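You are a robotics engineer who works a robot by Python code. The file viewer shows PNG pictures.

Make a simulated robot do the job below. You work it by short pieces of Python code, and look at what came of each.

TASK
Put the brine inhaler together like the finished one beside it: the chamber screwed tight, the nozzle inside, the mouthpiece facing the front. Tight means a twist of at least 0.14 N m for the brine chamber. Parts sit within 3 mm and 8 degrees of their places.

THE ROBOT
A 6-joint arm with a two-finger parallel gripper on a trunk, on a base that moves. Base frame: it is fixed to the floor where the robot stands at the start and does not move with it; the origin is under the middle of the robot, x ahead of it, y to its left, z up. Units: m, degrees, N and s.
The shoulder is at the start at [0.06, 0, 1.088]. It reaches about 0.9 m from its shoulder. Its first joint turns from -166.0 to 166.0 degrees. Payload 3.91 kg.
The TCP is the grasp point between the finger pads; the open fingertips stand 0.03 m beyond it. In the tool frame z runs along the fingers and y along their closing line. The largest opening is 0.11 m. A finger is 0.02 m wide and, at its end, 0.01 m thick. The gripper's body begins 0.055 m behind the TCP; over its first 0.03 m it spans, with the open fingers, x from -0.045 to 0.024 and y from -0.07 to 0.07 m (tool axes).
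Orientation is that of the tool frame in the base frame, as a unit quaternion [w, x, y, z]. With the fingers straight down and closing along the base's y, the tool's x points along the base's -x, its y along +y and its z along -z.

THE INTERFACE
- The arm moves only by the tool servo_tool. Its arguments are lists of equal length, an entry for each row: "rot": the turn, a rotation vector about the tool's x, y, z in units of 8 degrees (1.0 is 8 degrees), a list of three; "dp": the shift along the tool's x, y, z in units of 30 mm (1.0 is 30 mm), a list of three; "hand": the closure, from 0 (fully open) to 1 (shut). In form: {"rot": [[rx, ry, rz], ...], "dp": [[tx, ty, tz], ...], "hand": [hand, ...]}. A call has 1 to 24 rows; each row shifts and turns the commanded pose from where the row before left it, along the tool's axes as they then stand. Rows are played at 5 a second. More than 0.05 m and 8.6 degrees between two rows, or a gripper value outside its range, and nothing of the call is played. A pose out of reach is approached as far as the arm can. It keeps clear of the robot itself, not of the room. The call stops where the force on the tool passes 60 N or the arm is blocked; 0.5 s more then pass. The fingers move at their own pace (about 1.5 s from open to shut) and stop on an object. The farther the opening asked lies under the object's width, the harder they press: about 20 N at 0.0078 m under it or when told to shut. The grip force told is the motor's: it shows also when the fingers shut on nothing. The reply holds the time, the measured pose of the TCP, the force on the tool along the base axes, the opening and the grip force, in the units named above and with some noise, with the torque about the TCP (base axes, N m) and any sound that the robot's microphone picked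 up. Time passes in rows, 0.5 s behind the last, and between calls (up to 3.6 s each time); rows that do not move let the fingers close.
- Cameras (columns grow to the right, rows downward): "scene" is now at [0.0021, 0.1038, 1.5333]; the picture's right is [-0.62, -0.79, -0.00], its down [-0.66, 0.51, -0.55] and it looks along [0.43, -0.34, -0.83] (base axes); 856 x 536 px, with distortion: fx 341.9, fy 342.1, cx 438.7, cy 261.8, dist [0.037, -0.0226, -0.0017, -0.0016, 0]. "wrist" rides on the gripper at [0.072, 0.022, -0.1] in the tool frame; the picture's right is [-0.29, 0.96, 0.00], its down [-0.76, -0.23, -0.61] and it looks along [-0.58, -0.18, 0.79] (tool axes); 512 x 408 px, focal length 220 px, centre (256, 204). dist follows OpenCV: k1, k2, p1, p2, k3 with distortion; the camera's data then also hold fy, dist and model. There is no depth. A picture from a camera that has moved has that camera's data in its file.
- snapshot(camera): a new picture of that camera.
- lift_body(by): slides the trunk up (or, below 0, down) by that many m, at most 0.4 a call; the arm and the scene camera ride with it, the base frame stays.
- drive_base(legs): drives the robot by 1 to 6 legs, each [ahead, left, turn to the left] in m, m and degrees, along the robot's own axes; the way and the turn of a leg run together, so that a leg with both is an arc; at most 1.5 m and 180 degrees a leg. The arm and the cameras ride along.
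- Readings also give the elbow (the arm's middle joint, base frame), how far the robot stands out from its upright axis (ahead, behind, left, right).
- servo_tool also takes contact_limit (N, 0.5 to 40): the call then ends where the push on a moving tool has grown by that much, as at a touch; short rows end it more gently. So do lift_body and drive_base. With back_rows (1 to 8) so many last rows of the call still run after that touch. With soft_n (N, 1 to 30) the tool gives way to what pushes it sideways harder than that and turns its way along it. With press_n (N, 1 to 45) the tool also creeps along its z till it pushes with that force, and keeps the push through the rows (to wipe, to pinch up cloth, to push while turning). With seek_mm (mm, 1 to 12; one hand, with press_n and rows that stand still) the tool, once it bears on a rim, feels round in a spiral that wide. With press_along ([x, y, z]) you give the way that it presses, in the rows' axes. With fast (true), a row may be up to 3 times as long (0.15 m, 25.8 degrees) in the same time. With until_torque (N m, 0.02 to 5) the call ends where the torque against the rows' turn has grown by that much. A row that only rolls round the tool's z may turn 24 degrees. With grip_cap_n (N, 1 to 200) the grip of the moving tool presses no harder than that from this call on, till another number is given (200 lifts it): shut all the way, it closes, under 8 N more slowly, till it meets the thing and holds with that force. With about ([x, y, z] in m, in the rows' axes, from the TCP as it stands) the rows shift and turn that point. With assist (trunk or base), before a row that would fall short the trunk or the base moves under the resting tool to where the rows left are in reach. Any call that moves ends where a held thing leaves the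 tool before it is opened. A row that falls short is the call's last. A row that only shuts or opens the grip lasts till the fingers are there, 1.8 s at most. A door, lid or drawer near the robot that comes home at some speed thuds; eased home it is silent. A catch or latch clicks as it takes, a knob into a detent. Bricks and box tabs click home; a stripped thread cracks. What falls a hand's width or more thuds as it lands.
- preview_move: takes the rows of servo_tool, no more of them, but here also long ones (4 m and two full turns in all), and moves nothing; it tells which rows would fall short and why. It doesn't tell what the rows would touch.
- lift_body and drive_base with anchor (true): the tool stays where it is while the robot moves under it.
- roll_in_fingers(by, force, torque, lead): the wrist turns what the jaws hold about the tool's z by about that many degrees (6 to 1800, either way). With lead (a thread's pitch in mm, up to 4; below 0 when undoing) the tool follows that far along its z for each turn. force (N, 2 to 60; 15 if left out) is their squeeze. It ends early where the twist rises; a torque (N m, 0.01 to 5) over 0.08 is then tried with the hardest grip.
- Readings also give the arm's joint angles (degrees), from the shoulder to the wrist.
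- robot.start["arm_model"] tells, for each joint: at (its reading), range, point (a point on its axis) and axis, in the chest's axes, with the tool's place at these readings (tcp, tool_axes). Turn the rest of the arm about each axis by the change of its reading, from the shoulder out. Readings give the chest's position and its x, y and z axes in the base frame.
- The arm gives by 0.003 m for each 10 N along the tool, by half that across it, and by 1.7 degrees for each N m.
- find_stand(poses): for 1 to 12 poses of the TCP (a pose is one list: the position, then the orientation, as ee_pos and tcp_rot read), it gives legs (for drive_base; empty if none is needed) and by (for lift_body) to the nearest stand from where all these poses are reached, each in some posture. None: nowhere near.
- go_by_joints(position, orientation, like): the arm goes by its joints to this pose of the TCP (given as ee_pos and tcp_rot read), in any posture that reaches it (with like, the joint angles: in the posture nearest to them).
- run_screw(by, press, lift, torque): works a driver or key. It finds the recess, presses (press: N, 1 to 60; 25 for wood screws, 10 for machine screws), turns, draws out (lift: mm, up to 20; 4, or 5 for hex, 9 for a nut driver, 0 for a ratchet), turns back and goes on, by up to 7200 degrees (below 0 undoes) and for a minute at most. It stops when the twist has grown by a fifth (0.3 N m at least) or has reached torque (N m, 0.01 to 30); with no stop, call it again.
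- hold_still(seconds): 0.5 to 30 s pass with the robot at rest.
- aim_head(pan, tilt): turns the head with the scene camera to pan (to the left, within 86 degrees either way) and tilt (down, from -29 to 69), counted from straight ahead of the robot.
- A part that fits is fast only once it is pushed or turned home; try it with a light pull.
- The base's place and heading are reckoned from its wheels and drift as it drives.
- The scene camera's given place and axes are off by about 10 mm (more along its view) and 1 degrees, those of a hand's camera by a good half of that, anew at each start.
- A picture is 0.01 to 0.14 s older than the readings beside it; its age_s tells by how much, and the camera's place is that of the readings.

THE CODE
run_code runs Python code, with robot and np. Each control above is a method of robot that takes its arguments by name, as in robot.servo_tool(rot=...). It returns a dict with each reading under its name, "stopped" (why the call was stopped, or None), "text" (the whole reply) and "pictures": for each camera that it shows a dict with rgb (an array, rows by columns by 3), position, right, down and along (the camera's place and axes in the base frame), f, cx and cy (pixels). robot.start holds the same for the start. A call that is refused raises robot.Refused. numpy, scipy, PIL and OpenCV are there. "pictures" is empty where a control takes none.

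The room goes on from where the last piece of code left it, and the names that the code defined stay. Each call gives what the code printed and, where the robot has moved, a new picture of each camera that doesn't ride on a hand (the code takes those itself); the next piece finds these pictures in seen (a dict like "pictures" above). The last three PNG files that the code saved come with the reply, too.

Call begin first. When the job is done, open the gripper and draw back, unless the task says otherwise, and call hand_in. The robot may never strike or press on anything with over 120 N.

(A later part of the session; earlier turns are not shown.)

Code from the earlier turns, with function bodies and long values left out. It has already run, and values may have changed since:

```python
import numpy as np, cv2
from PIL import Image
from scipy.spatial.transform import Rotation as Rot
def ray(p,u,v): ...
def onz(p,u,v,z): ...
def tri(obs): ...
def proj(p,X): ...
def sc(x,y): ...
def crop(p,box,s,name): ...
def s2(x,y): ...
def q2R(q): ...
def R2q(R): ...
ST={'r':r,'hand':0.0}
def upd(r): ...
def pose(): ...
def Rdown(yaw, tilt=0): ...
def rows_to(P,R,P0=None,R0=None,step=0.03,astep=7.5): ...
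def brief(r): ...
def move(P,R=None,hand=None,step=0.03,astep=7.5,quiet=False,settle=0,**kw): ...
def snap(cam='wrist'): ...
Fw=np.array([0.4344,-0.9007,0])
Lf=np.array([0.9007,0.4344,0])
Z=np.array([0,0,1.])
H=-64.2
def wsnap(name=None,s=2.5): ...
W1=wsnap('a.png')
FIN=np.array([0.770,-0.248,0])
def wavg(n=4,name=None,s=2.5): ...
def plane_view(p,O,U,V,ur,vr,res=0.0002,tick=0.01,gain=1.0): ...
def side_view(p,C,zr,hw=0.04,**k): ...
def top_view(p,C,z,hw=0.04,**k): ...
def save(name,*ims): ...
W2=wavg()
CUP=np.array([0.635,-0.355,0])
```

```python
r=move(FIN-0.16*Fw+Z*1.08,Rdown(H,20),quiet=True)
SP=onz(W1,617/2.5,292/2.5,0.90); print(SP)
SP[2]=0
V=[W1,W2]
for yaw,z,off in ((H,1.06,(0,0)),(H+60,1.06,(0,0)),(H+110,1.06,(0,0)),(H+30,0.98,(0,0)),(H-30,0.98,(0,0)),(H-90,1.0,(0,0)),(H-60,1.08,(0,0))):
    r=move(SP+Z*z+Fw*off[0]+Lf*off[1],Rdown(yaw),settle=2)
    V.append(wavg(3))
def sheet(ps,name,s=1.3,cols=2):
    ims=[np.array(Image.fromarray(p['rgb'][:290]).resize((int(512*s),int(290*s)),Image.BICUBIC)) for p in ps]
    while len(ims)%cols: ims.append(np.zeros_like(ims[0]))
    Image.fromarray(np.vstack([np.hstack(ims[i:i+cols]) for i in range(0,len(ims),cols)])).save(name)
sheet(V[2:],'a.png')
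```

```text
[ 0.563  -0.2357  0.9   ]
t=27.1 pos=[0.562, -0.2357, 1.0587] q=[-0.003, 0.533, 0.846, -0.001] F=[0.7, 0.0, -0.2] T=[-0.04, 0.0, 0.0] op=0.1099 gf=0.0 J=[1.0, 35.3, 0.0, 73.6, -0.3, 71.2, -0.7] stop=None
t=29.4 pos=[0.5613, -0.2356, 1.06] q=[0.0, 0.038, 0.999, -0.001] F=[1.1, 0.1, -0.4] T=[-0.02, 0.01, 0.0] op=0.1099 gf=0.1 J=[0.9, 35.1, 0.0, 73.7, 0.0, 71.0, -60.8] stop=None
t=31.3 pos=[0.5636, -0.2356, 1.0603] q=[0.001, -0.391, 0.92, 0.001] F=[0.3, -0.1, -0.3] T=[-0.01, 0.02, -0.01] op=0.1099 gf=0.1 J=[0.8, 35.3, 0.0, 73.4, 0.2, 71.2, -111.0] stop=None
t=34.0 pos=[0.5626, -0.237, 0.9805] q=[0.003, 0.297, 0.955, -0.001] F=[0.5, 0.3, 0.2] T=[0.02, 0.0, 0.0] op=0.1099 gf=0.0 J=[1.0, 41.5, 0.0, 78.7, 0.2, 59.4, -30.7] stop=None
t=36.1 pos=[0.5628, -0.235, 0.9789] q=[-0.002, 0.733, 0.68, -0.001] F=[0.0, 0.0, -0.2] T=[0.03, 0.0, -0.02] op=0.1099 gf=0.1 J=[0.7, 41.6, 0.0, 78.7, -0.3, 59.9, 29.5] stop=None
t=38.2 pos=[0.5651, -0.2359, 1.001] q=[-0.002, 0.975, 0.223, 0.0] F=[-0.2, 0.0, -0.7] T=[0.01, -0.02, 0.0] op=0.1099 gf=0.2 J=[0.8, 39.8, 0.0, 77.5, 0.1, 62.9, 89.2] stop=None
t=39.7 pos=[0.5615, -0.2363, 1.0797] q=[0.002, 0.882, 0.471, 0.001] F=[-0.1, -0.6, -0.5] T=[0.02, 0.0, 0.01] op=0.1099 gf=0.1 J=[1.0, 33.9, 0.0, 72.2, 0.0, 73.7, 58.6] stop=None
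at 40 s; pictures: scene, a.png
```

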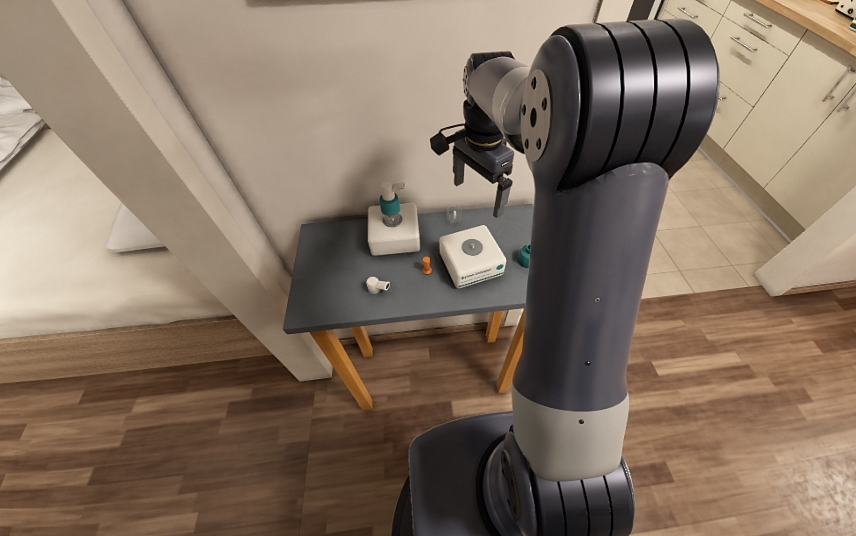

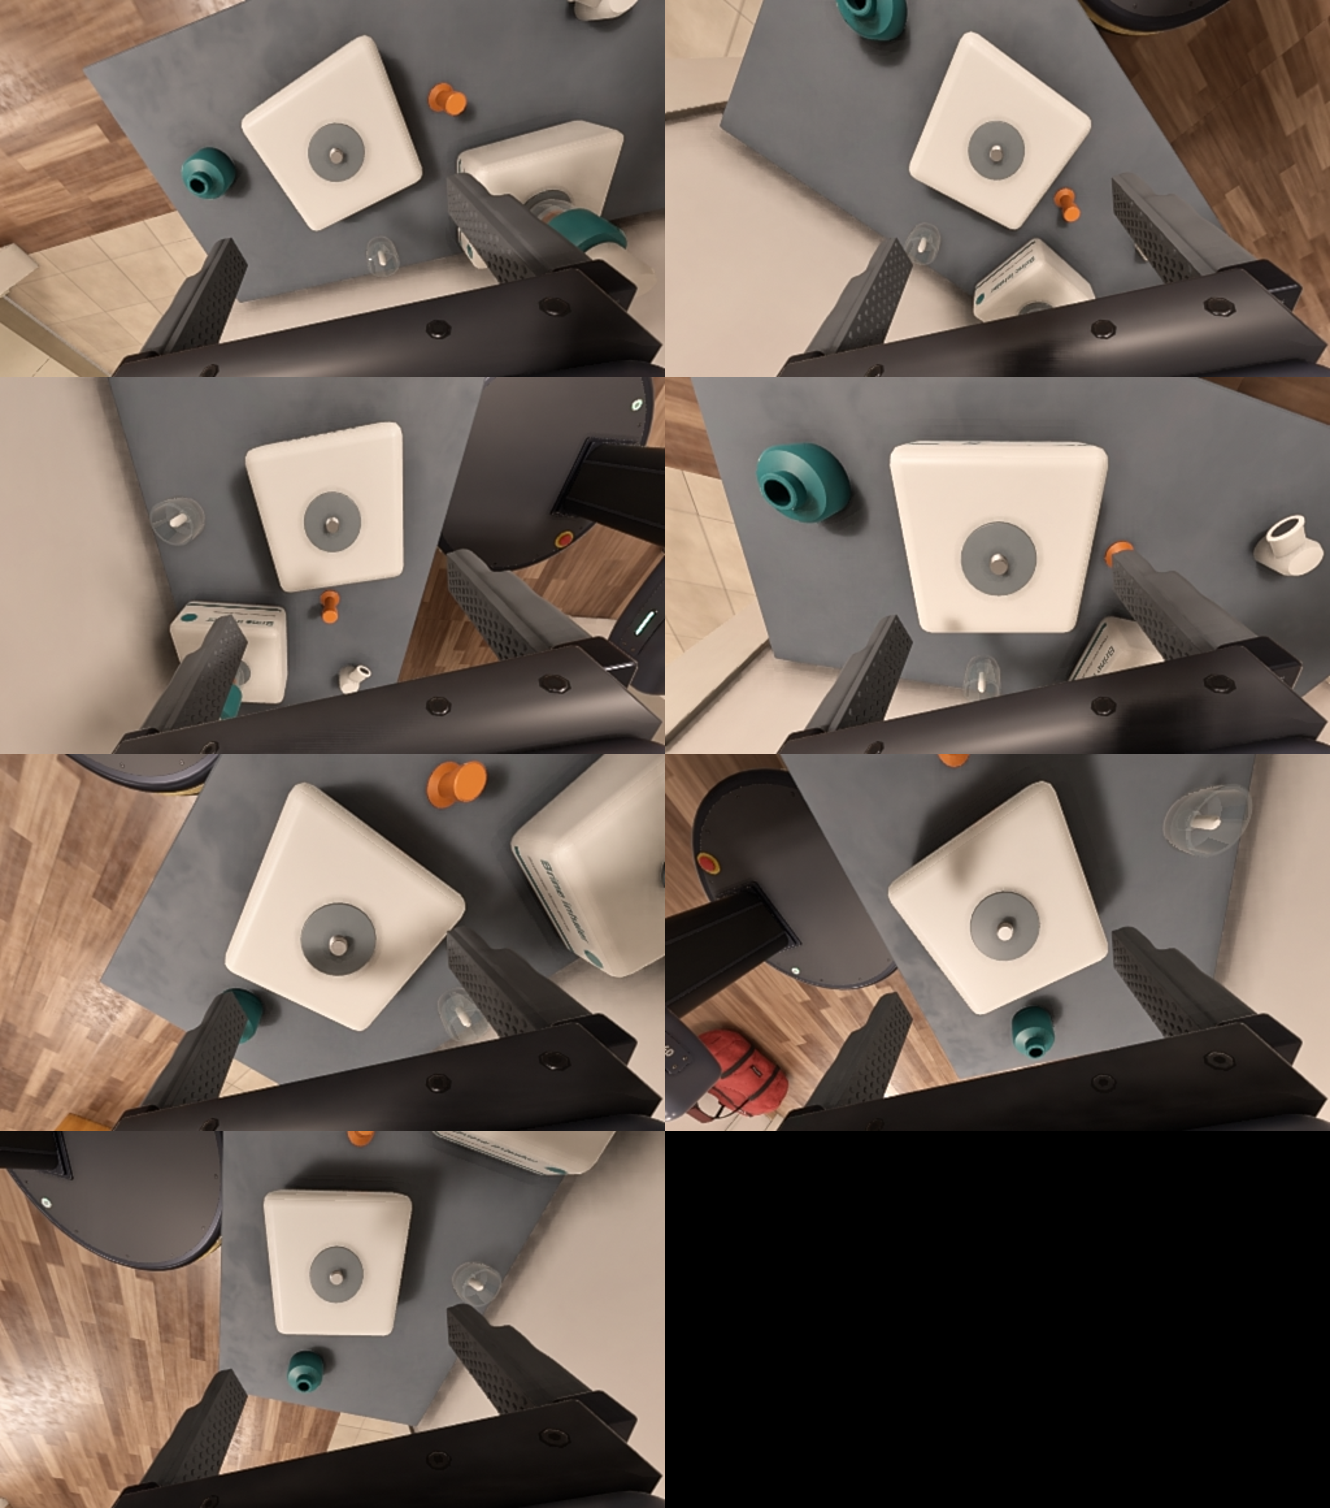

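```python
from scipy.ndimage import map_coordinates, gaussian_filter
from scipy.optimize import least_squares
def circ(C,r,n=48):
    a=np.linspace(0,2*np.pi,n,endpoint=False); return np.array(C)[None]+r*np.stack([np.cos(a),np.sin(a),0*a],1)
def blob_contour(score,seed,thr,up=6,win=50):
    u,v=int(seed[0]),int(seed[1]); x0,y0=max(0,u-win),max(0,v-win)
    sub=score[y0:v+win,x0:u+win].astype(np.float32)
    big=cv2.resize(sub,None,fx=up,fy=up,interpolation=cv2.INTER_CUBIC)
    m=(big>thr).astype(np.uint8)
    cs,_=cv2.findContours(m,cv2.RETR_EXTERNAL,cv2.CHAIN_APPROX_NONE)
    s=((seed[0]-x0+0.5)*up,(seed[1]-y0+0.5)*up)
    best=max(cs,key=lambda c:cv2.pointPolygonTest(c,(float(s[0]),float(s[1])),True))
    c=(best[:,0,:]+0.5)/up-0.5+[x0,y0]
    return c[::max(1,len(c)//60)]
feat={}
VV=[V[0]]+V[2:]
tiles=[]
for i,p in enumerate(VV):
    g=p['rgb'].astype(float); lum=g.mean(2)
    uv=proj(p,[0.563,-0.2357,0.90])[0]
    ring=proj(p,circ([0.563,-0.2357,0.9],0.016)); ins=np.median(map_coordinates(lum,[ring[:,1],ring[:,0]],order=1))
    ring=proj(p,circ([0.563,-0.2357,0.9],0.034)); out=np.median(map_coordinates(lum,[ring[:,1],ring[:,0]],order=1))
    feat[('disc',i)]=blob_contour(-lum,uv,-(ins+out)/2,win=45)
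    print(i,ins,out,uv)
# seeds from the sheet (1.3x)
teal={0:(352/2.5,352/2.5),1:(198/1.3,184/1.3),2:((852-665)/1.3,9/1.3),4:((777-665)/1.3,(492-377)/1.3),6:((1036-665)/1.3,(1052-754)/1.3),7:(304/1.3,(1385-1131)/1.3)}
noz={0:(847/2.5,196/2.5),1:(455/1.3,104/1.3),2:((1072-665)/1.3,213/1.3),3:(330/1.3,(616-377)/1.3),5:(468/1.3,(779-754)/1.3)}
for i,s in teal.items():
    if i==2: continue
    g=VV[i]['rgb'].astype(float); feat[('teal',i)]=blob_contour(-g[...,1],s,-42,win=14)
for i,s in noz.items():
    g=VV[i]['rgb'].astype(float); G=g[...,0]+g[...,1]-2*g[...,2]*0.5
    c0=G[int(s[1])-1:int(s[1])+2,int(s[0])-1:int(s[0])+2].mean()
    feat[('noz',i)]=blob_contour(G,s,c0*0.9,win=24)
tiles=[]
for (n,i),c in feat.items():
    m=c.mean(0); w=36 if n=='disc' else 18; s=252/(2*w)
    M=np.array([[s,0,-(m[0]-w)*s],[0,s,-(m[1]-w)*s]])
    t=cv2.warpAffine(VV[i]['rgb'],M,(252,252),flags=cv2.INTER_CUBIC)
    for q in c: cv2.circle(t,tuple(int(round(x)) for x in M@[q[0],q[1],1]),1,(0,0,255),-1)
    cv2.putText(t,f'{n}{i}',(3,15),0,0.5,(255,255,0),1); tiles.append(t)
while len(tiles)%5: tiles.append(np.zeros_like(tiles[0]))
Image.fromarray(np.vstack([np.hstack(tiles[i:i+5]) for i in range(0,len(tiles),5)])).save('a.png')
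```

```text
0 125.02815565994598 212.40874504875148 [246.8175 116.8517]
1 122.42782545393244 208.79872283690793 [258.7802 118.8162]
2 121.55045180175176 213.21090062106046 [256.496  119.2105]
3 119.12392384195721 208.4195681589011 [255.5282 117.2149]
4 127.02189705360328 220.97175038802527 [256.346  145.4843]
5 102.24682309043635 211.756588193777 [257.7114 148.1011]
6 137.65143250164607 215.5934894900331 [256.6948 137.5034]
7 122.9691271197066 202.59586177992014 [256.5845 111.591 ]
at 40 s; pictures: a.png
```

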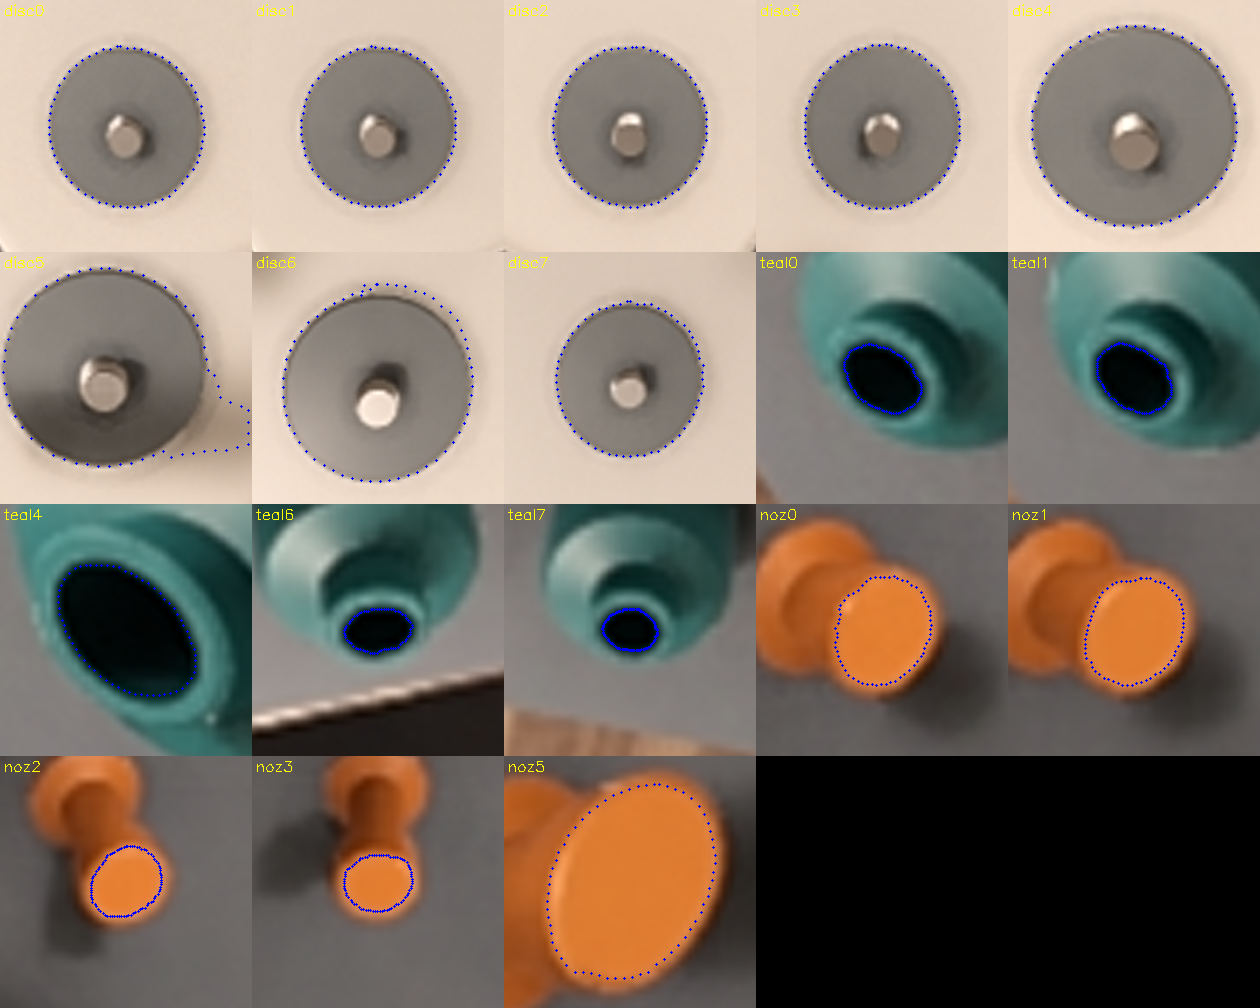

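```python
VV.append(W2)
g=W2['rgb'].astype(float); G=g[...,0]+g[...,1]-g[...,2]; s=(228/2.5,70/2.5)
feat[('noz',8)]=blob_contour(G,s,G[27:30,90:93].mean()*0.9,win=26)
def corr(p,x):
    q=dict(p); Rc=np.stack([p['right'],p['down'],p['along']],1)
    Rn=Rc@Rot.from_rotvec(x[3:6]).as_matrix()
    q['position']=np.array(p['position'])+Rc@x[:3]; q['right'],q['down'],q['along']=Rn.T
    return q
def rays(p,c,pp=0.0):
    d=((c[:,0:1]+pp-p['cx'])/p['f'])*p['right']+((c[:,1:2]+pp-p['cy'])/p['f'])*p['down']+p['along']
    return p['position'],d
names=['disc','teal','noz']
def res(x,prior=True,per=False):
    out=[];dd={}
    for (n,i),c in feat.items():
        k=6+4*names.index(n); C=x[k:k+3]; rr=x[k+3]
        o,d=rays(corr(VV[i],x),c); t=(C[2]-o[2])/d[:,2]; P=o+d*t[:,None]
        e=(np.linalg.norm(P[:,:2]-C[:2],axis=1)-rr)/t*220
        out.append(e*np.sqrt(10/len(e))); dd[(n,i)]=round(float(np.median(np.abs(e))),2)
    if per: return dd
    out.append(x[:3]/0.005*0.3); out.append(x[3:6]/0.01*0.3)
    return np.concatenate(out)
x0=np.r_[np.zeros(6),0.563,-0.2357,0.9,0.025,0.43,-0.29,0.88,0.007,0.66,-0.18,0.87,0.007]
so=least_squares(res,x0,loss='soft_l1',f_scale=0.2,x_scale=0.001)
print(so.x[:3],np.degrees(so.x[3:6])); print(so.x[6:].reshape(-1,4)); print(res(so.x,per=True))
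J=so.jac; print(np.sqrt(np.diag(np.linalg.inv(J.T@J)))*0.3)
HE=so.x[:6].copy()
Rc=np.stack([W1['right'],W1['down'],W1['along']],1); print('tool-frame shift',W1['R'].T@Rc@HE[:3])
```

```text
[-0.0027 -0.0003  0.0069] [ 0.7388 -0.6836  2.6043]
[[ 0.5623 -0.2385  0.8838  0.026 ]
 [ 0.4242 -0.2902  0.8658  0.0067]
 [ 0.6666 -0.1896  0.8558  0.0083]]
{('disc', 0): 0.49, ('disc', 1): 0.11, ('disc', 2): 0.16, ('disc', 3): 0.66, ('disc', 4): 0.2, ('disc', 5): 0.68, ('disc', 6): 0.29, ('disc', 7): 0.33, ('teal', 0): 0.32, ('teal', 1): 0.3, ('teal', 4): 0.43, ('teal', 6): 0.3, ('teal', 7): 0.17, ('noz', 0): 0.48, ('noz', 1): 0.53, ('noz', 2): 0.39, ('noz', 3): 0.86, ('noz', 5): 0.64, ('noz', 8): 0.62}
[0.0006 0.001  0.0008 0.0014 0.0041 0.0052 0.0001 0.0001 0.0017 0.0001
 0.0007 0.0009 0.0017 0.0001 0.0006 0.0006 0.002  0.0001]
tool-frame shift [-0.003  -0.0037  0.0057]
at 40 s; pictures: none, as the robot has not moved
```

```python
for p in VV:
    Rc=np.stack([p['right'],p['down'],p['along']],1)
    print(p['R'].T@(p['position']-p['ee']), np.degrees(Rot.from_matrix(p['R'].T@Rc).as_rotvec()))
def rays2(p,c,f,k1):
    x=(c[:,0:1]-p['cx'])/f;y=(c[:,1:2]-p['cy'])/f; g=1+k1*(x*x+y*y)
    return p['position'],x*g*p['right']+y*g*p['down']+p['along']
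def res2(x,per=False):
    out=[];dd={}
    for (n,i),c in feat.items():
        k=6+4*names.index(n); C=x[k:k+3]; rr=x[k+3]
        o,d=rays2(corr(VV[i],x),c,220.4*(1+x[18]),x[19]); t=(C[2]-o[2])/d[:,2]; P=o+d*t[:,None]
        e=(np.linalg.norm(P[:,:2]-C[:2],axis=1)-rr)/t*220
        out.append(e*np.sqrt(10/len(e)))
        A=np.c_[2*P[:,:2],np.ones(len(P))]; s=np.linalg.lstsq(A,(P[:,:2]**2).sum(1),rcond=None)[0]
        dd[(n,i)]=(np.round((s[:2]-C[:2])*1000,2),round(1000*np.sqrt(s[2]+s[0]**2+s[1]**2),2))
    if per: return dd
    out.append(x[:3]/0.005*0.3); out.append(x[3:6]/0.01*0.3); out.append(x[18:20]/0.03*0.3)
    return np.concatenate(out)
so2=least_squares(res2,np.r_[so.x,0,0],loss='soft_l1',f_scale=0.2,x_scale=0.001)
print(so2.x[:3],np.degrees(so2.x[3:6]),so2.x[18:],so.cost,so2.cost); print(so2.x[6:18].reshape(-1,4))
for k,v in res2(so2.x,per=True).items(): print(k,v)
```

```text
[ 0.0723  0.0216 -0.0994] [-25.6535 -34.8194 102.5837]
[ 0.0728  0.021  -0.1008] [-25.7886 -34.8562 102.5459]
[ 0.0716  0.0219 -0.0992] [-25.7956 -34.7568 102.5308]
[ 0.0711  0.0231 -0.0989] [-25.5385 -34.8718 102.6179]
[ 0.0721  0.0225 -0.0987] [-25.7359 -34.6823 102.4625]
[ 0.0732  0.022  -0.1005] [-25.6433 -34.8572 102.3746]
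[ 0.0701  0.0209 -0.0989] [-25.6478 -34.7844 102.578 ]
[ 0.0724  0.0212 -0.0995] [-25.836  -34.9518 102.5831]
[ 0.0724  0.0216 -0.102 ] [-25.6295 -34.6336 102.5818]
[-0.0028 -0.0002  0.0054] [ 0.7244 -0.6385  2.5627] [ 0.0014 -0.0069] 32.74780192968185 32.63486527995185
[[ 0.5623 -0.2385  0.8834  0.0262]
 [ 0.4243 -0.2903  0.8663  0.0067]
 [ 0.6665 -0.1895  0.8561  0.0083]]
('disc', 0) (array([-0.73, -0.53]), np.float64(26.04))
('disc', 1) (array([-0.14,  0.04]), np.float64(26.08))
('disc', 2) (array([-0.13, -0.16]), np.float64(25.93))
('disc', 3) (array([-0.69,  0.96]), np.float64(25.84))
('disc', 4) (array([ 0.2 , -0.12]), np.float64(26.14))
('disc', 5) (array([ 2.98, -3.11]), np.float64(28.58))
('disc', 6) (array([0.66, 0.06]), np.float64(26.54))
('disc', 7) (array([ 0.49, -0.4 ]), np.float64(26.09))
('teal', 0) (array([-0.6 , -0.27]), np.float64(6.65))
('teal', 1) (array([-0.58,  0.43]), np.float64(6.7))
('teal', 4) (array([ 0.57, -0.17]), np.float64(7.08))
('teal', 6) (array([0.11, 0.11]), np.float64(6.28))
('teal', 7) (array([0.45, 0.2 ]), np.float64(6.26))
('noz', 0) (array([-0.36, -1.06]), np.float64(8.08))
('noz', 1) (array([ 0.52, -0.73]), np.float64(8.16))
('noz', 2) (array([ 0.21, -0.13]), np.float64(7.79))
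('noz', 3) (array([-1.68,  1.  ]), np.float64(7.63))
('noz', 5) (array([0.01, 0.54]), np.float64(8.53))
('noz', 8) (array([ 0.01, -0.  ]), np.float64(8.36))
at 40 s; pictures: none, as the robot has not moved
```

```python
print(brief(ST['r']))
for k in range(4):
    r=upd(robot.hold_still(seconds=0.5)); p=robot.snapshot(camera='wrist'); t=p['text']; p=p['pictures']['wrist']
    P,R=pose(); Rc=np.stack([p['right'],p['down'],p['along']],1)
    print(brief(r)); print(p['position'],R.T@(p['position']-P), np.degrees(Rot.from_matrix(R.T@Rc).as_rotvec()), r['chest position'])
print(t)
print(VV[7]['position'])
```

```text
t=39.7 pos=[0.5615, -0.2363, 1.0797] q=[0.002, 0.882, 0.471, 0.001] F=[-0.1, -0.6, -0.5] T=[0.02, 0.0, 0.01] op=0.1099 gf=0.1 J=[1.0, 33.9, 0.0, 72.2, 0.0, 73.7, 58.6] stop=None
t=40.2 pos=[0.5615, -0.2363, 1.0794] q=[0.001, 0.883, 0.47, 0.001] F=[0.2, 0.0, 0.4] T=[-0.01, -0.01, 0.02] op=0.1099 gf=0.1 J=[1.0, 33.9, 0.0, 72.2, 0.0, 73.7, 58.7] stop=None
[ 0.6191 -0.1878  1.179 ] [ 0.0725  0.021  -0.0995] [-25.9247 -34.8941 102.5625] [0.3282, 0.2667, 1.0885]
t=40.7 pos=[0.5615, -0.2363, 1.0793] q=[0.001, 0.883, 0.47, 0.001] F=[-0.2, -0.1, 0.9] T=[0.0, 0.02, 0.02] op=0.1099 gf=0.0 J=[1.0, 33.9, 0.0, 72.2, 0.0, 73.7, 58.8] stop=None
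[ 0.6191 -0.1879  1.179 ] [ 0.0724  0.021  -0.0996] [-25.9176 -34.9022 102.5765] [0.3282, 0.2667, 1.0885]
t=41.2 pos=[0.5615, -0.2363, 1.0793] q=[0.001, 0.883, 0.47, 0.001] F=[0.5, 0.5, -0.4] T=[-0.01, -0.03, 0.02] op=0.1099 gf=0.0 J=[1.0, 33.9, 0.0, 72.2, 0.0, 73.7, 58.8] stop=None
[ 0.6191 -0.1879  1.179 ] [ 0.0724  0.021  -0.0996] [-25.9247 -34.9009 102.5782] [0.3282, 0.2667, 1.0885]
t=41.8 pos=[0.5615, -0.2363, 1.0793] q=[0.001, 0.883, 0.47, 0.001] F=[-0.5, 0.5, 0.1] T=[0.01, -0.02, -0.01] op=0.1099 gf=0.0 J=[1.0, 33.9, 0.0, 72.2, 0.0, 73.7, 58.8] stop=None
[ 0.6191 -0.1879  1.179 ] [ 0.0724  0.021  -0.0996] [-25.9221 -34.9027 102.5773] [0.3282, 0.2667, 1.0885]
taken
[ 0.619  -0.1877  1.1793]
at 42 s; pictures: scene
```

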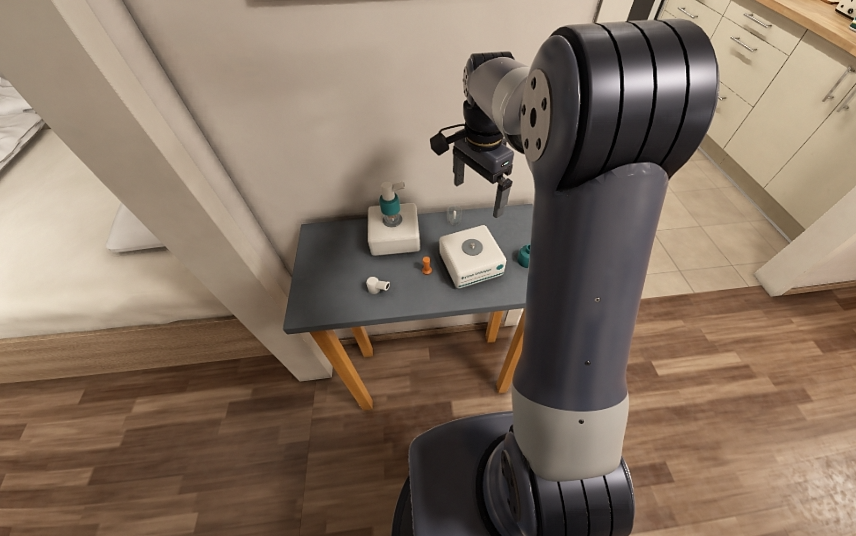

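```python
del feat[('disc',5)]
CT=np.array([0.072,0.0217,-0.0997]); CR=Rot.from_rotvec(np.radians([-25.7,-34.8,102.55])).as_matrix()
VG=list(VV)
def from_ee(p):
    q=dict(p); q['position']=p['ee']+p['R']@CT; q['right'],q['down'],q['along']=(p['R']@CR).T; return q
for mode in ('given','ee'):
    VV=VG if mode=='given' else [from_ee(p) for p in VG]
    s=least_squares(res2,np.r_[so.x,0,0],loss='soft_l1',f_scale=0.2,x_scale=0.001)
    print(mode,s.x[:3],np.degrees(s.x[3:6]),s.x[18:],s.cost); print(s.x[6:18].reshape(-1,4))
    print({k:tuple(v[0]) for k,v in res2(s.x,per=True).items()})
VV=VG
```

```text
given [-0.0029 -0.0006  0.0046] [ 0.6744 -0.6358  2.593 ] [ 0.0024 -0.0108] 19.772860576698257
[[ 0.5623 -0.2385  0.8826  0.0262]
 [ 0.4242 -0.2902  0.8661  0.0067]
 [ 0.6665 -0.1894  0.8559  0.0083]]
{('disc', 0): (np.float64(-0.76), np.float64(-0.5)), ('disc', 1): (np.float64(-0.12), np.float64(0.07)), ('disc', 2): (np.float64(-0.11), np.float64(-0.16)), ('disc', 3): (np.float64(-0.64), np.float64(0.94)), ('disc', 4): (np.float64(0.19), np.float64(-0.11)), ('disc', 6): (np.float64(0.74), np.float64(0.13)), ('disc', 7): (np.float64(0.53), np.float64(-0.37)), ('teal', 0): (np.float64(-0.6), np.float64(-0.26)), ('teal', 1): (np.float64(-0.61), np.float64(0.45)), ('teal', 4): (np.float64(0.58), np.float64(-0.15)), ('teal', 6): (np.float64(0.06), np.float64(0.02)), ('teal', 7): (np.float64(0.44), np.float64(0.2)), ('noz', 0): (np.float64(-0.36), np.float64(-1.08)), ('noz', 1): (np.float64(0.51), np.float64(-0.78)), ('noz', 2): (np.float64(0.24), np.float64(-0.11)), ('noz', 3): (np.float64(-1.63), np.float64(0.91)), ('noz', 5): (np.float64(0.01), np.float64(0.58)), ('noz', 8): (np.float64(0.01), np.float64(-0.0))}
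ee [-0.0019 -0.0012  0.0009] [-0.1479 -0.3016  1.2884] [-0.01   -0.0107] 22.00796267040757
[[ 0.563  -0.2394  0.8832  0.0268]
 [ 0.4231 -0.2951  0.8689  0.007 ]
 [ 0.6659 -0.1874  0.8607  0.0082]]
{('disc', 0): (np.float64(-0.94), np.float64(-1.12)), ('disc', 1): (np.float64(0.23), np.float64(0.46)), ('disc', 2): (np.float64(-0.59), np.float64(-0.1)), ('disc', 3): (np.float64(-0.37), np.float64(1.39)), ('disc', 4): (np.float64(0.23), np.float64(-0.58)), ('disc', 6): (np.float64(1.3), np.float64(-0.05)), ('disc', 7): (np.float64(0.01), np.float64(0.02)), ('teal', 0): (np.float64(-0.74), np.float64(-0.83)), ('teal', 1): (np.float64(0.45), np.float64(1.22)), ('teal', 4): (np.float64(0.05), np.float64(-0.13)), ('teal', 6): (np.float64(0.05), np.float64(-0.59)), ('teal', 7): (np.float64(0.28), np.float64(0.77)), ('noz', 0): (np.float64(-0.31), np.float64(-0.97)), ('noz', 1): (np.float64(0.25), np.float64(-0.02)), ('noz', 2): (np.float64(-0.15), np.float64(-0.12)), ('noz', 3): (np.float64(-0.12), np.float64(1.11)), ('noz', 5): (np.float64(-0.08), np.float64(0.15)), ('noz', 8): (np.float64(0.06), np.float64(0.03))}
at 42 s; pictures: none, as the robot has not moved
```

```python
def grip(h,n=2,**kw):
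    ST['hand']=h
    r=upd(robot.servo_tool(rot=[[0,0,0]]*n,dp=[[0,0,0]]*n,hand=[h]*n,**kw)); print(brief(r)); return r
r=move(np.array([0.562,-0.2385,0.96])+Fw*0.0,Rdown(H+15),settle=2)
FP=[]
for h in (0,0.4,0.7,0.9):
    r=grip(h,3); p=wavg(3); p['op']=r['opening']; FP.append(p)
r=grip(0.3)
ims=[np.array(Image.fromarray(p['rgb'][110:270,140:400]).resize((260*5,160*5),Image.BICUBIC)) for p in FP]
Image.fromarray(np.vstack(ims[:2])).save('a.png');Image.fromarray(np.vstack(ims[2:])).save('b.png')
```

```text
t=44.2 pos=[0.5613, -0.2387, 0.9609] q=[-0.003, 0.416, 0.909, -0.001] F=[0.8, 0.4, 0.2] T=[-0.03, 0.0, 0.01] op=0.1099 gf=0.0 J=[1.0, 43.6, 0.0, 79.0, -0.1, 57.5, -16.1] stop=None
t=44.9 pos=[0.5614, -0.2388, 0.9609] q=[-0.002, 0.416, 0.909, 0.0] F=[0.1, 0.0, -0.7] T=[0.0, 0.01, 0.0] op=0.1099 gf=0.0 J=[1.0, 43.6, 0.0, 78.9, -0.2, 57.6, -15.9] stop=None
t=46.3 pos=[0.5613, -0.2385, 0.9606] q=[-0.003, 0.417, 0.909, 0.0] F=[-0.7, -1.0, 0.3] T=[-0.01, 0.01, -0.04] op=0.0659 gf=0.1 J=[1.0, 43.6, 0.0, 79.0, -0.2, 57.6, -15.9] stop=None
t=47.5 pos=[0.5611, -0.2384, 0.961] q=[-0.002, 0.418, 0.909, -0.002] F=[-0.2, -0.2, 0.2] T=[0.03, 0.02, -0.03] op=0.0329 gf=0.1 J=[1.0, 43.5, 0.0, 79.2, -0.3, 57.3, -15.8] stop=None
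t=48.7 pos=[0.5613, -0.2383, 0.9599] q=[-0.002, 0.418, 0.909, -0.002] F=[0.4, -0.3, -0.4] T=[0.06, -0.04, 0.03] op=0.0109 gf=0.0 J=[0.9, 43.5, 0.0, 79.2, -0.3, 57.3, -15.7] stop=None
t=50.1 pos=[0.5622, -0.2385, 0.961] q=[-0.003, 0.417, 0.909, -0.001] F=[-0.2, 0.6, -0.3] T=[-0.02, -0.02, 0.0] op=0.0774 gf=0.2 J=[0.9, 43.5, 0.0, 79.0, -0.4, 57.6, -15.7] stop=None
at 50 s; pictures: scene, a.png, b.png
```

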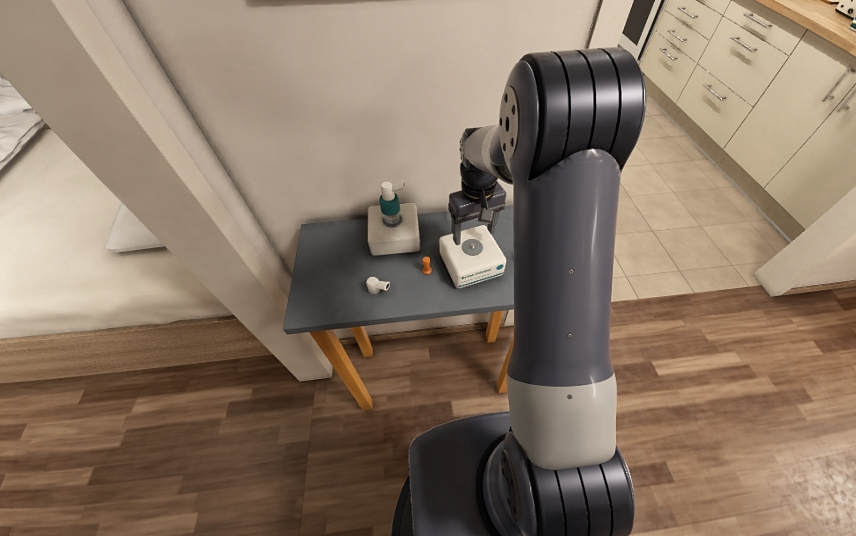

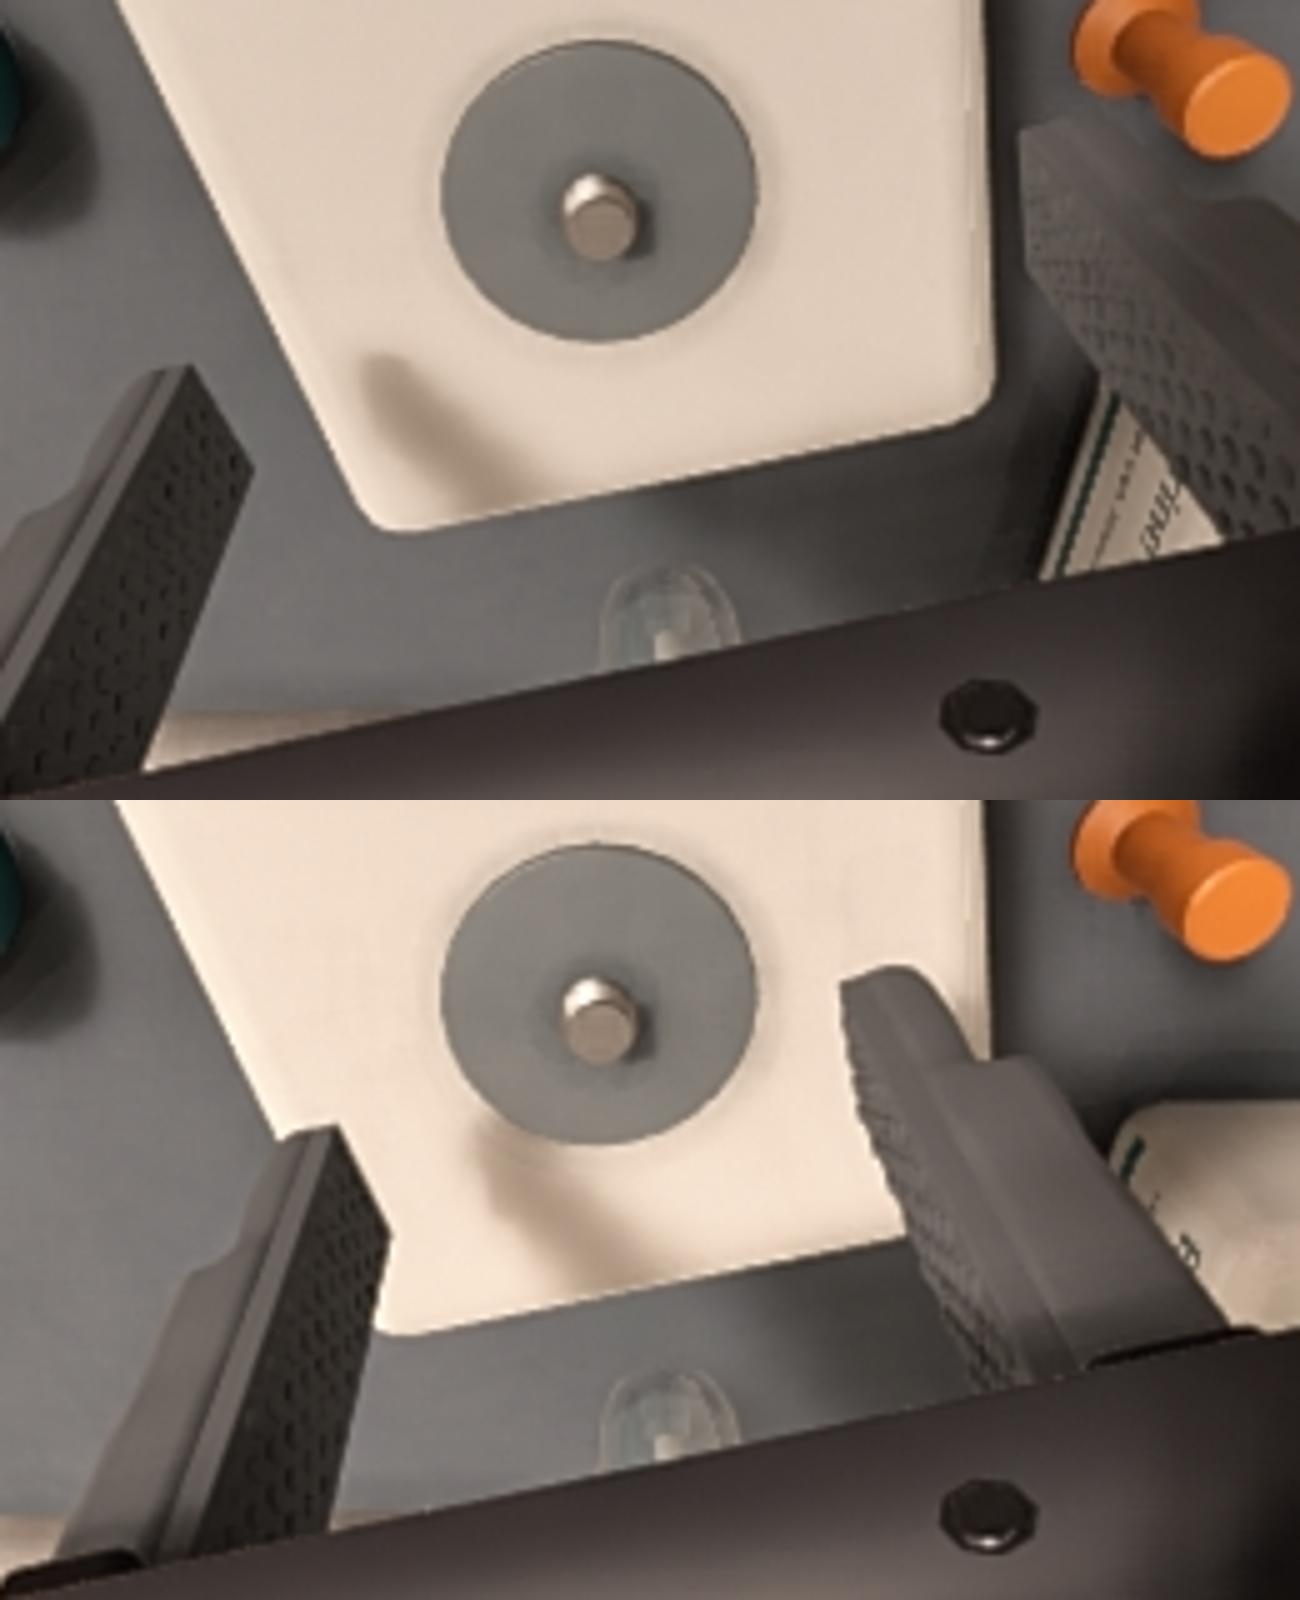

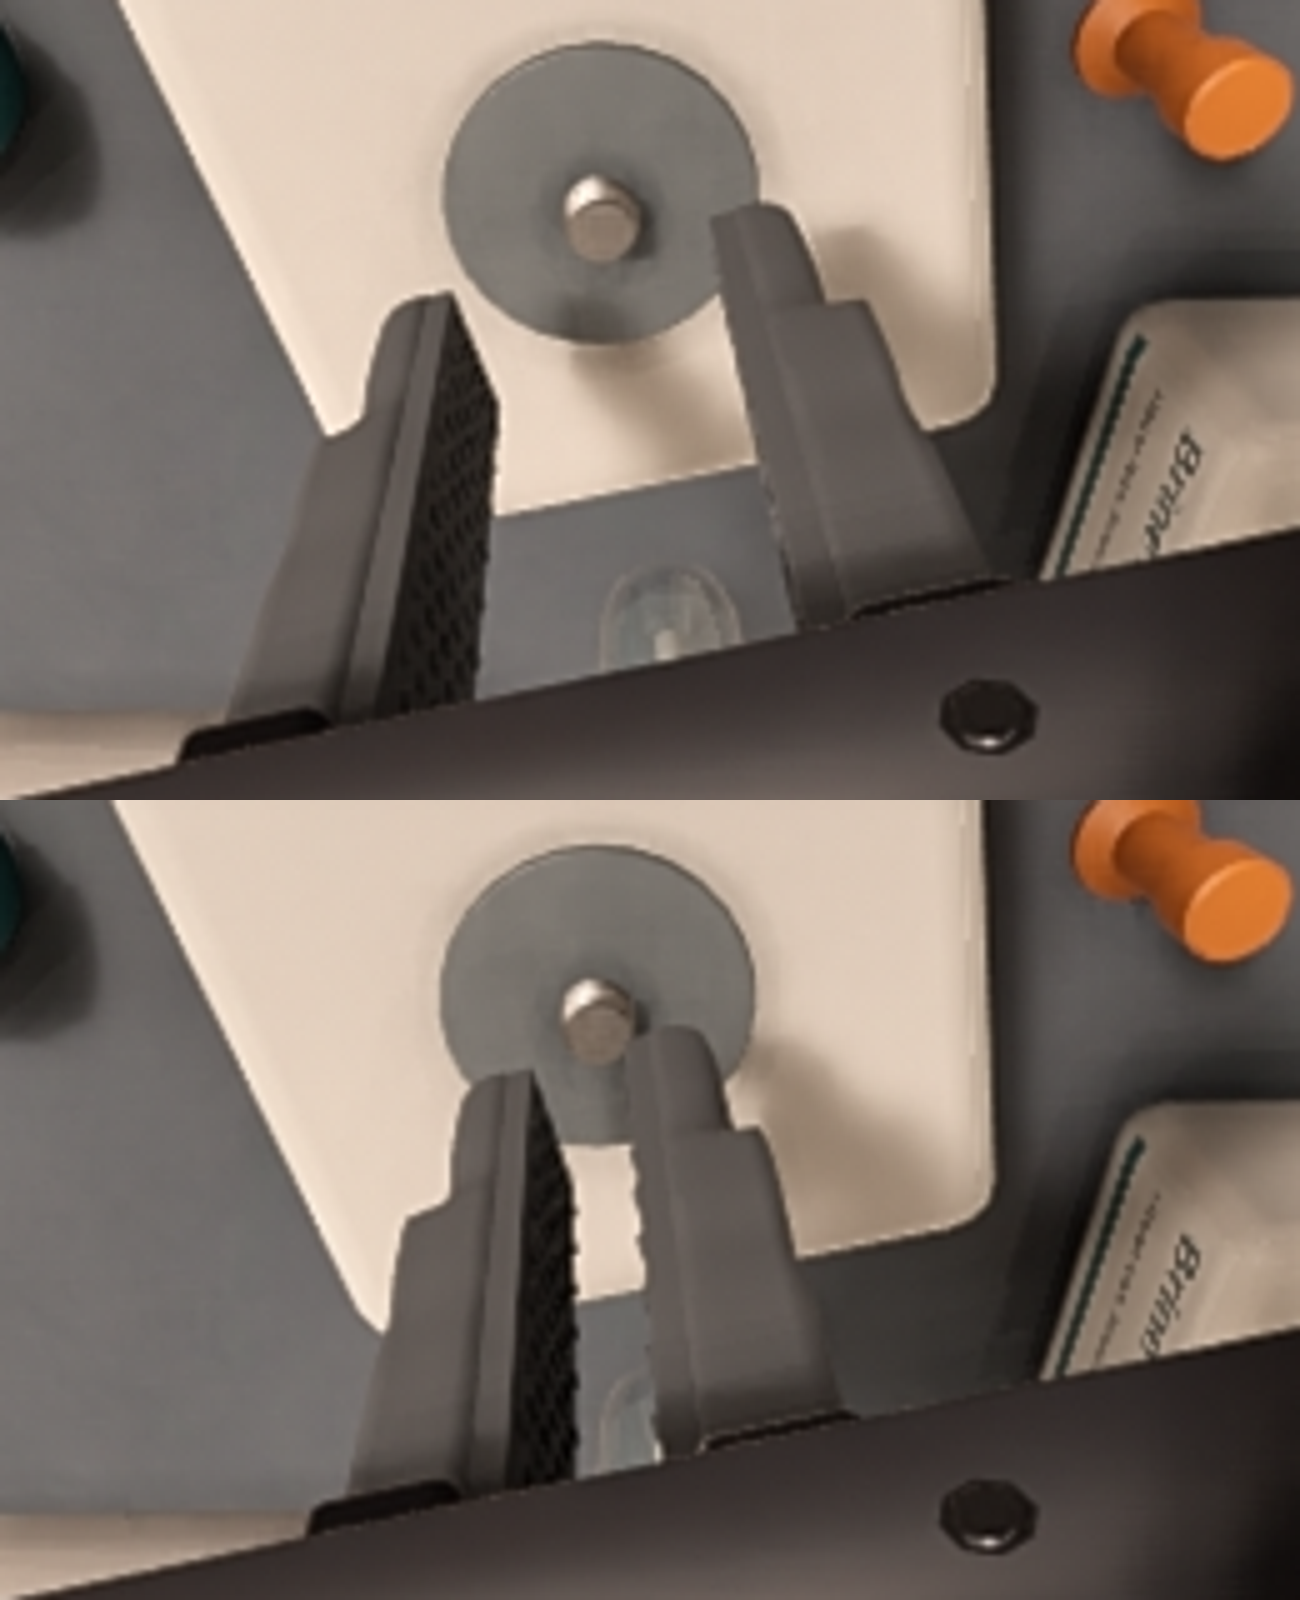

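```python
fo=[(0.1099,-1,1,190,365),(0.1099,-1,-1,254,468),(0.1099,1,1,1020,131),(0.1099,1,-1,1027,270),(0.0659,-1,1,337,325),(0.0659,-1,-1,390,435),(0.0659,1,1,840,185),(0.0329,-1,1,452,292),(0.0329,-1,-1,498,404),(0.0329,1,1,712,218),(0.0109,-1,1,531,270),(0.0109,-1,-1,574,385),(0.0109,1,1,630,240)]
fo=np.array(fo); fuv=np.c_[140+(fo[:,3]+.5)/5-.5,110+(fo[:,4]+.5)/5-.5]
allp=VG+FP
CT=np.mean([p['R'].T@(p['position']-p['ee']) for p in allp],0)
CR=Rot.from_matrix([p['R'].T@np.stack([p['right'],p['down'],p['along']],1) for p in allp]).mean().as_matrix()
print(CT,CR.T)
toolcam=dict(position=CT,right=CR[:,0],down=CR[:,1],along=CR[:,2],f=220.4,cx=256,cy=204)
def fres(x,w,zt,dy,pp=0):
    X=np.c_[fo[:,2]*w,fo[:,1]*(fo[:,0]/2+dy),np.full(len(fo),zt)]
    return (proj(corr(toolcam,x),X)+pp-fuv).ravel()
print(fres(np.zeros(6),0.01,0.03,0).reshape(-1,2).T)
print(fres(HE,0.01,0.03,0).reshape(-1,2).T)
s=least_squares(lambda x:np.r_[fres(x,x[6],0.03,x[7]),x[:3]/0.005*0.3,x[3:6]/0.01*0.3],np.r_[np.zeros(6),0.01,0],x_scale=0.001)
print(s.x[:3],np.degrees(s.x[3:6]),s.x[6:],s.fun[:26])
for p in FP: print(p['ee'],p['position']-p['R']@CT)
```

```text
[ 0.0721  0.0218 -0.0996] [[-0.2899  0.9571  0.0009]
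 [-0.7601 -0.2297 -0.6079]
 [-0.5816 -0.1769  0.794 ]]
[[-1.5037 -0.866  -5.1133 -4.3147 -1.794  -0.7417 -5.3078 -1.9423 -0.9621
  -5.5334 -1.9927 -1.4632 -5.7604]
 [ 1.273   2.4956  3.365   3.9075  1.2588  2.1921  2.5298  1.5674  2.9906
   3.0398  1.6314  3.077   3.2175]]
[[ 1.0422  3.056   3.6788  5.3512  1.5471  3.9436  1.7071  2.1216  4.4044
   0.3497  2.62    4.4146 -0.5465]
 [ 7.3019  8.7519 -0.9993  1.0611  5.5306  6.8858  0.6077  4.4278  6.4364
   2.816   3.5024  5.6517  4.0674]]
[-0.0044  0.0023 -0.0003] [0.1372 0.8074 0.3206] [0.0095 0.0013] [ 0.152  -0.1231 -0.0281  0.1789  0.0383  0.3665  0.1877 -0.37    0.0141
 -0.2922  0.2884 -0.357   0.1106 -0.4036 -0.1002 -0.0812  0.1466  0.2781
 -0.0349  0.1838 -0.171  -0.0723 -0.3368  0.2617 -0.2594  0.4248]
[ 0.5614 -0.2388  0.9609] [ 0.562  -0.2388  0.9604]
[ 0.5613 -0.2385  0.9606] [ 0.5618 -0.2385  0.9599]
[ 0.5611 -0.2384  0.961 ] [ 0.5594 -0.2375  0.9611]
[ 0.5613 -0.2383  0.9599] [ 0.5616 -0.2379  0.9597]
at 50 s; pictures: none, as the robot has not moved
```

```python
def toolpose(p):
    # blend of the two noisy readings of the tool pose
    Rg=np.stack([p['right'],p['down'],p['along']],1)@CR.T; Pg=p['position']-Rg@CT
    R=Rot.from_matrix([Rg,p['R']]).mean().as_matrix()
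    return (Pg+p['ee'])/2,R
def camfrom(p,he,d=None,w=None):
    P,R=toolpose(p)
    if d is not None: P=P+d[:3]; R=Rot.from_rotvec(d[3:]).as_matrix()@R
    q=dict(p); q['position']=P+R@CT; q['right'],q['down'],q['along']=(R@CR).T
    q['tP'],q['tR']=P,R
    return corr(q,he)
VV=VG+[FP[0],FP[1]]
for i in (9,10):
    p=VV[i]; lum=p['rgb'].astype(float).mean(2); uv=(260,148)
    ring=circ([260,148,0],18); ins=np.median(map_coordinates(lum,[ring[:,1],ring[:,0]],order=1))
    ring=circ([260,148,0],38); out=np.median(map_coordinates(lum,[ring[:,1],ring[:,0]],order=1))
    feat[('disc',i)]=blob_contour(-lum,uv,-(ins+out)/2,win=45)
    g=p['rgb'].astype(float); G=g[...,0]+g[...,1]-g[...,2]; s=(140+1235/5,110+103/5)
    feat[('noz',i)]=blob_contour(G,s,G[129:132,386:389].mean()*0.9,win=24)
nV=len(VV)
def res3(x):
    out=[]; D=x[20:].reshape(nV,6); cams=[camfrom(VV[i],x[:6],D[i]) for i in range(nV)]
    for (n,i),c in feat.items():
        k=6+4*names.index(n); C=x[k:k+3]; rr=x[k+3]
        o,d=rays(cams[i],c); t=(C[2]-o[2])/d[:,2]; P=o+d*t[:,None]
        e=(np.linalg.norm(P[:,:2]-C[:2],axis=1)-rr)/t*220
        out.append(e*np.sqrt(6/len(e))/0.35)
    out.append(fres(x[:6],x[18],0.03,x[19])/0.3)
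    out+= [x[:3]/0.004,x[3:6]/0.01,(D[:,:3]/0.0005).ravel(),(D[:,3:]/0.002).ravel()]
    return np.concatenate(out)
s3=least_squares(res3,np.r_[np.zeros(6),so.x[6:],0.0095,0.001,np.zeros(6*nV)],x_scale=0.001,loss='soft_l1',f_scale=1.5)
print(s3.x[:3],np.degrees(s3.x[3:6]),s3.x[18:20],s3.cost); print(s3.x[6:18].reshape(-1,4)); print(s3.x[20:].reshape(-1,6)*1000)
print(np.sqrt(np.diag(np.linalg.inv(s3.jac.T@s3.jac)))[:20]); print(fres(s3.x[:6],s3.x[18],0.03,s3.x[19]))
HE=s3.x[:6].copy(); print('tool shift',CR@HE[:3])
```

```text
[-0.0035  0.0025  0.0001] [0.2462 0.5088 0.242 ] [0.0095 0.0012] 283.7390727853647
[[ 0.5627 -0.2387  0.8922  0.026 ]
 [ 0.4279 -0.2959  0.8767  0.0067]
 [ 0.6633 -0.1854  0.8669  0.0082]]
[[ 0.1989  0.8232 -0.0242  2.0143 -0.6711  0.1575]
 [-0.1393 -0.1447  0.1469 -0.143   0.099   1.6032]
 [ 0.1876  0.0689  0.2483  0.2936 -0.4527  0.8346]
 [ 0.3656 -0.7174  0.3582 -1.3334 -1.5438 -0.3729]
 [-0.0649 -0.3837  0.1424 -0.2587  0.0084 -0.037 ]
 [-0.0929 -0.6089 -0.1152 -0.9126  0.5236 -0.7057]
 [-1.6381  0.3669 -0.1599  0.3072  1.2836 -0.3265]
 [-0.1672  0.1914  0.089   0.3863  0.727   0.3047]
 [-0.0887  0.0144 -0.1485  0.275   0.3559 -0.0281]
 [ 0.1703  0.0654  0.1085 -0.1261  0.4178  0.2536]
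 [ 0.4073  0.2738 -0.993   2.3557 -1.215  -2.0854]]
[0.0004 0.0003 0.0004 0.002  0.0022 0.0016 0.0003 0.0003 0.0008 0.0001
 0.0008 0.0007 0.0014 0.0001 0.0004 0.0004 0.0007 0.0001 0.0001 0.0001]
[ 0.1758 -0.1269 -0.0427  0.1043  0.1967  0.3132  0.4235 -0.4385  0.0126
 -0.291   0.2765 -0.4197  0.0865 -0.4033 -0.0934 -0.084   0.1621  0.2182
 -0.1522  0.2119 -0.144  -0.0818 -0.2898  0.2003 -0.4202  0.4663]
tool shift [-0.001  -0.004  -0.0015]
at 50 s; pictures: none, as the robot has not moved
```

```python
def perfeat(x):
    D=x[20:].reshape(nV,6)
    for (n,i),c in feat.items():
        k=6+4*names.index(n); C=x[k:k+3]; rr=x[k+3]
        o,d=rays(camfrom(VV[i],x[:6],D[i]),c); t=(C[2]-o[2])/d[:,2]; P=o+d*t[:,None]
        e=(np.linalg.norm(P[:,:2]-C[:2],axis=1)-rr)/t*220
        print(n,i,round(e.mean(),2),round(e.std(),2),end=' | ')
perfeat(s3.x)
```

```text
disc 0 -0.08 0.12 | disc 1 -0.09 0.17 | disc 2 -0.15 0.15 | disc 3 -0.2 0.14 | disc 4 -0.01 0.16 | disc 6 0.37 0.7 | disc 7 -0.04 0.19 | teal 0 -0.07 0.13 | teal 1 -0.04 0.14 | teal 4 0.43 0.15 | teal 6 -0.36 0.22 | teal 7 -0.3 0.12 | noz 0 -0.19 0.27 | noz 1 -0.14 0.29 | noz 2 -0.32 0.26 | noz 3 -0.37 0.2 | noz 5 0.21 0.35 | noz 8 0.15 0.61 | disc 9 -0.13 0.15 | noz 9 0.1 0.32 | disc 10 2.48 5.43 | noz 10 0.11 0.28 |
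at 50 s; pictures: none, as the robot has not moved
```

```python
del feat[('disc',10)]
s3=least_squares(res3,s3.x,x_scale=0.001,loss='soft_l1',f_scale=1.5)
print(s3.x[:3],np.degrees(s3.x[3:6]),s3.x[18:20],s3.cost); print(s3.x[6:18].reshape(-1,4))
HE=s3.x[:6].copy(); D=s3.x[20:].reshape(-1,6)
CV=[camfrom(VV[i],HE,D[i]) for i in range(nV)]
def wc(n=3,name=None,s=2.5): return camfrom(wavg(n,name,s),HE)
SP=np.array([s3.x[6],s3.x[7],0]); TEAL=np.array([s3.x[10],s3.x[11],0]); NOZ=np.array([s3.x[14],s3.x[15],0])
X,e=tri([(CV[0],714/2.5,505/2.5),(CV[3],174/1.3,(523-377)/1.3),(CV[6],(1215-665)/1.3,(823-754)/1.3),(CV[7],480/1.3,(1288-1131)/1.3),(CV[8],356/2.5,388/2.5)]); print(X,e)
CUP=np.array([X[0],X[1],0])
save('a.png',*[side_view(CV[i],CUP,(0.80,0.90),hw=0.03,res=0.00018,gain=2) for i in (8,6,3,7)])
X,e=tri([(CV[8],653/2.5,310/2.5),(CV[2],(1040-665)/1.3,322/1.3)]); print(X,e)
```

```text
[-0.0035  0.0024 -0.0001] [0.1902 0.4912 0.2254] [0.0095 0.0012] 82.51824333807934
[[ 0.5628 -0.2388  0.8915  0.0261]
 [ 0.4276 -0.2961  0.8762  0.0068]
 [ 0.6633 -0.1855  0.8669  0.0082]]
[ 0.6469 -0.3735  0.8616] [0.0009246052012132506, 0.0014659300126759107, 0.0009144019936652234, 0.0008457945381495938, 0.0016806858346048968]
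[ 0.7877 -0.2628  0.8953] [0.004486843983920055, 0.0044868439839201475]
at 50 s; pictures: a.png
```

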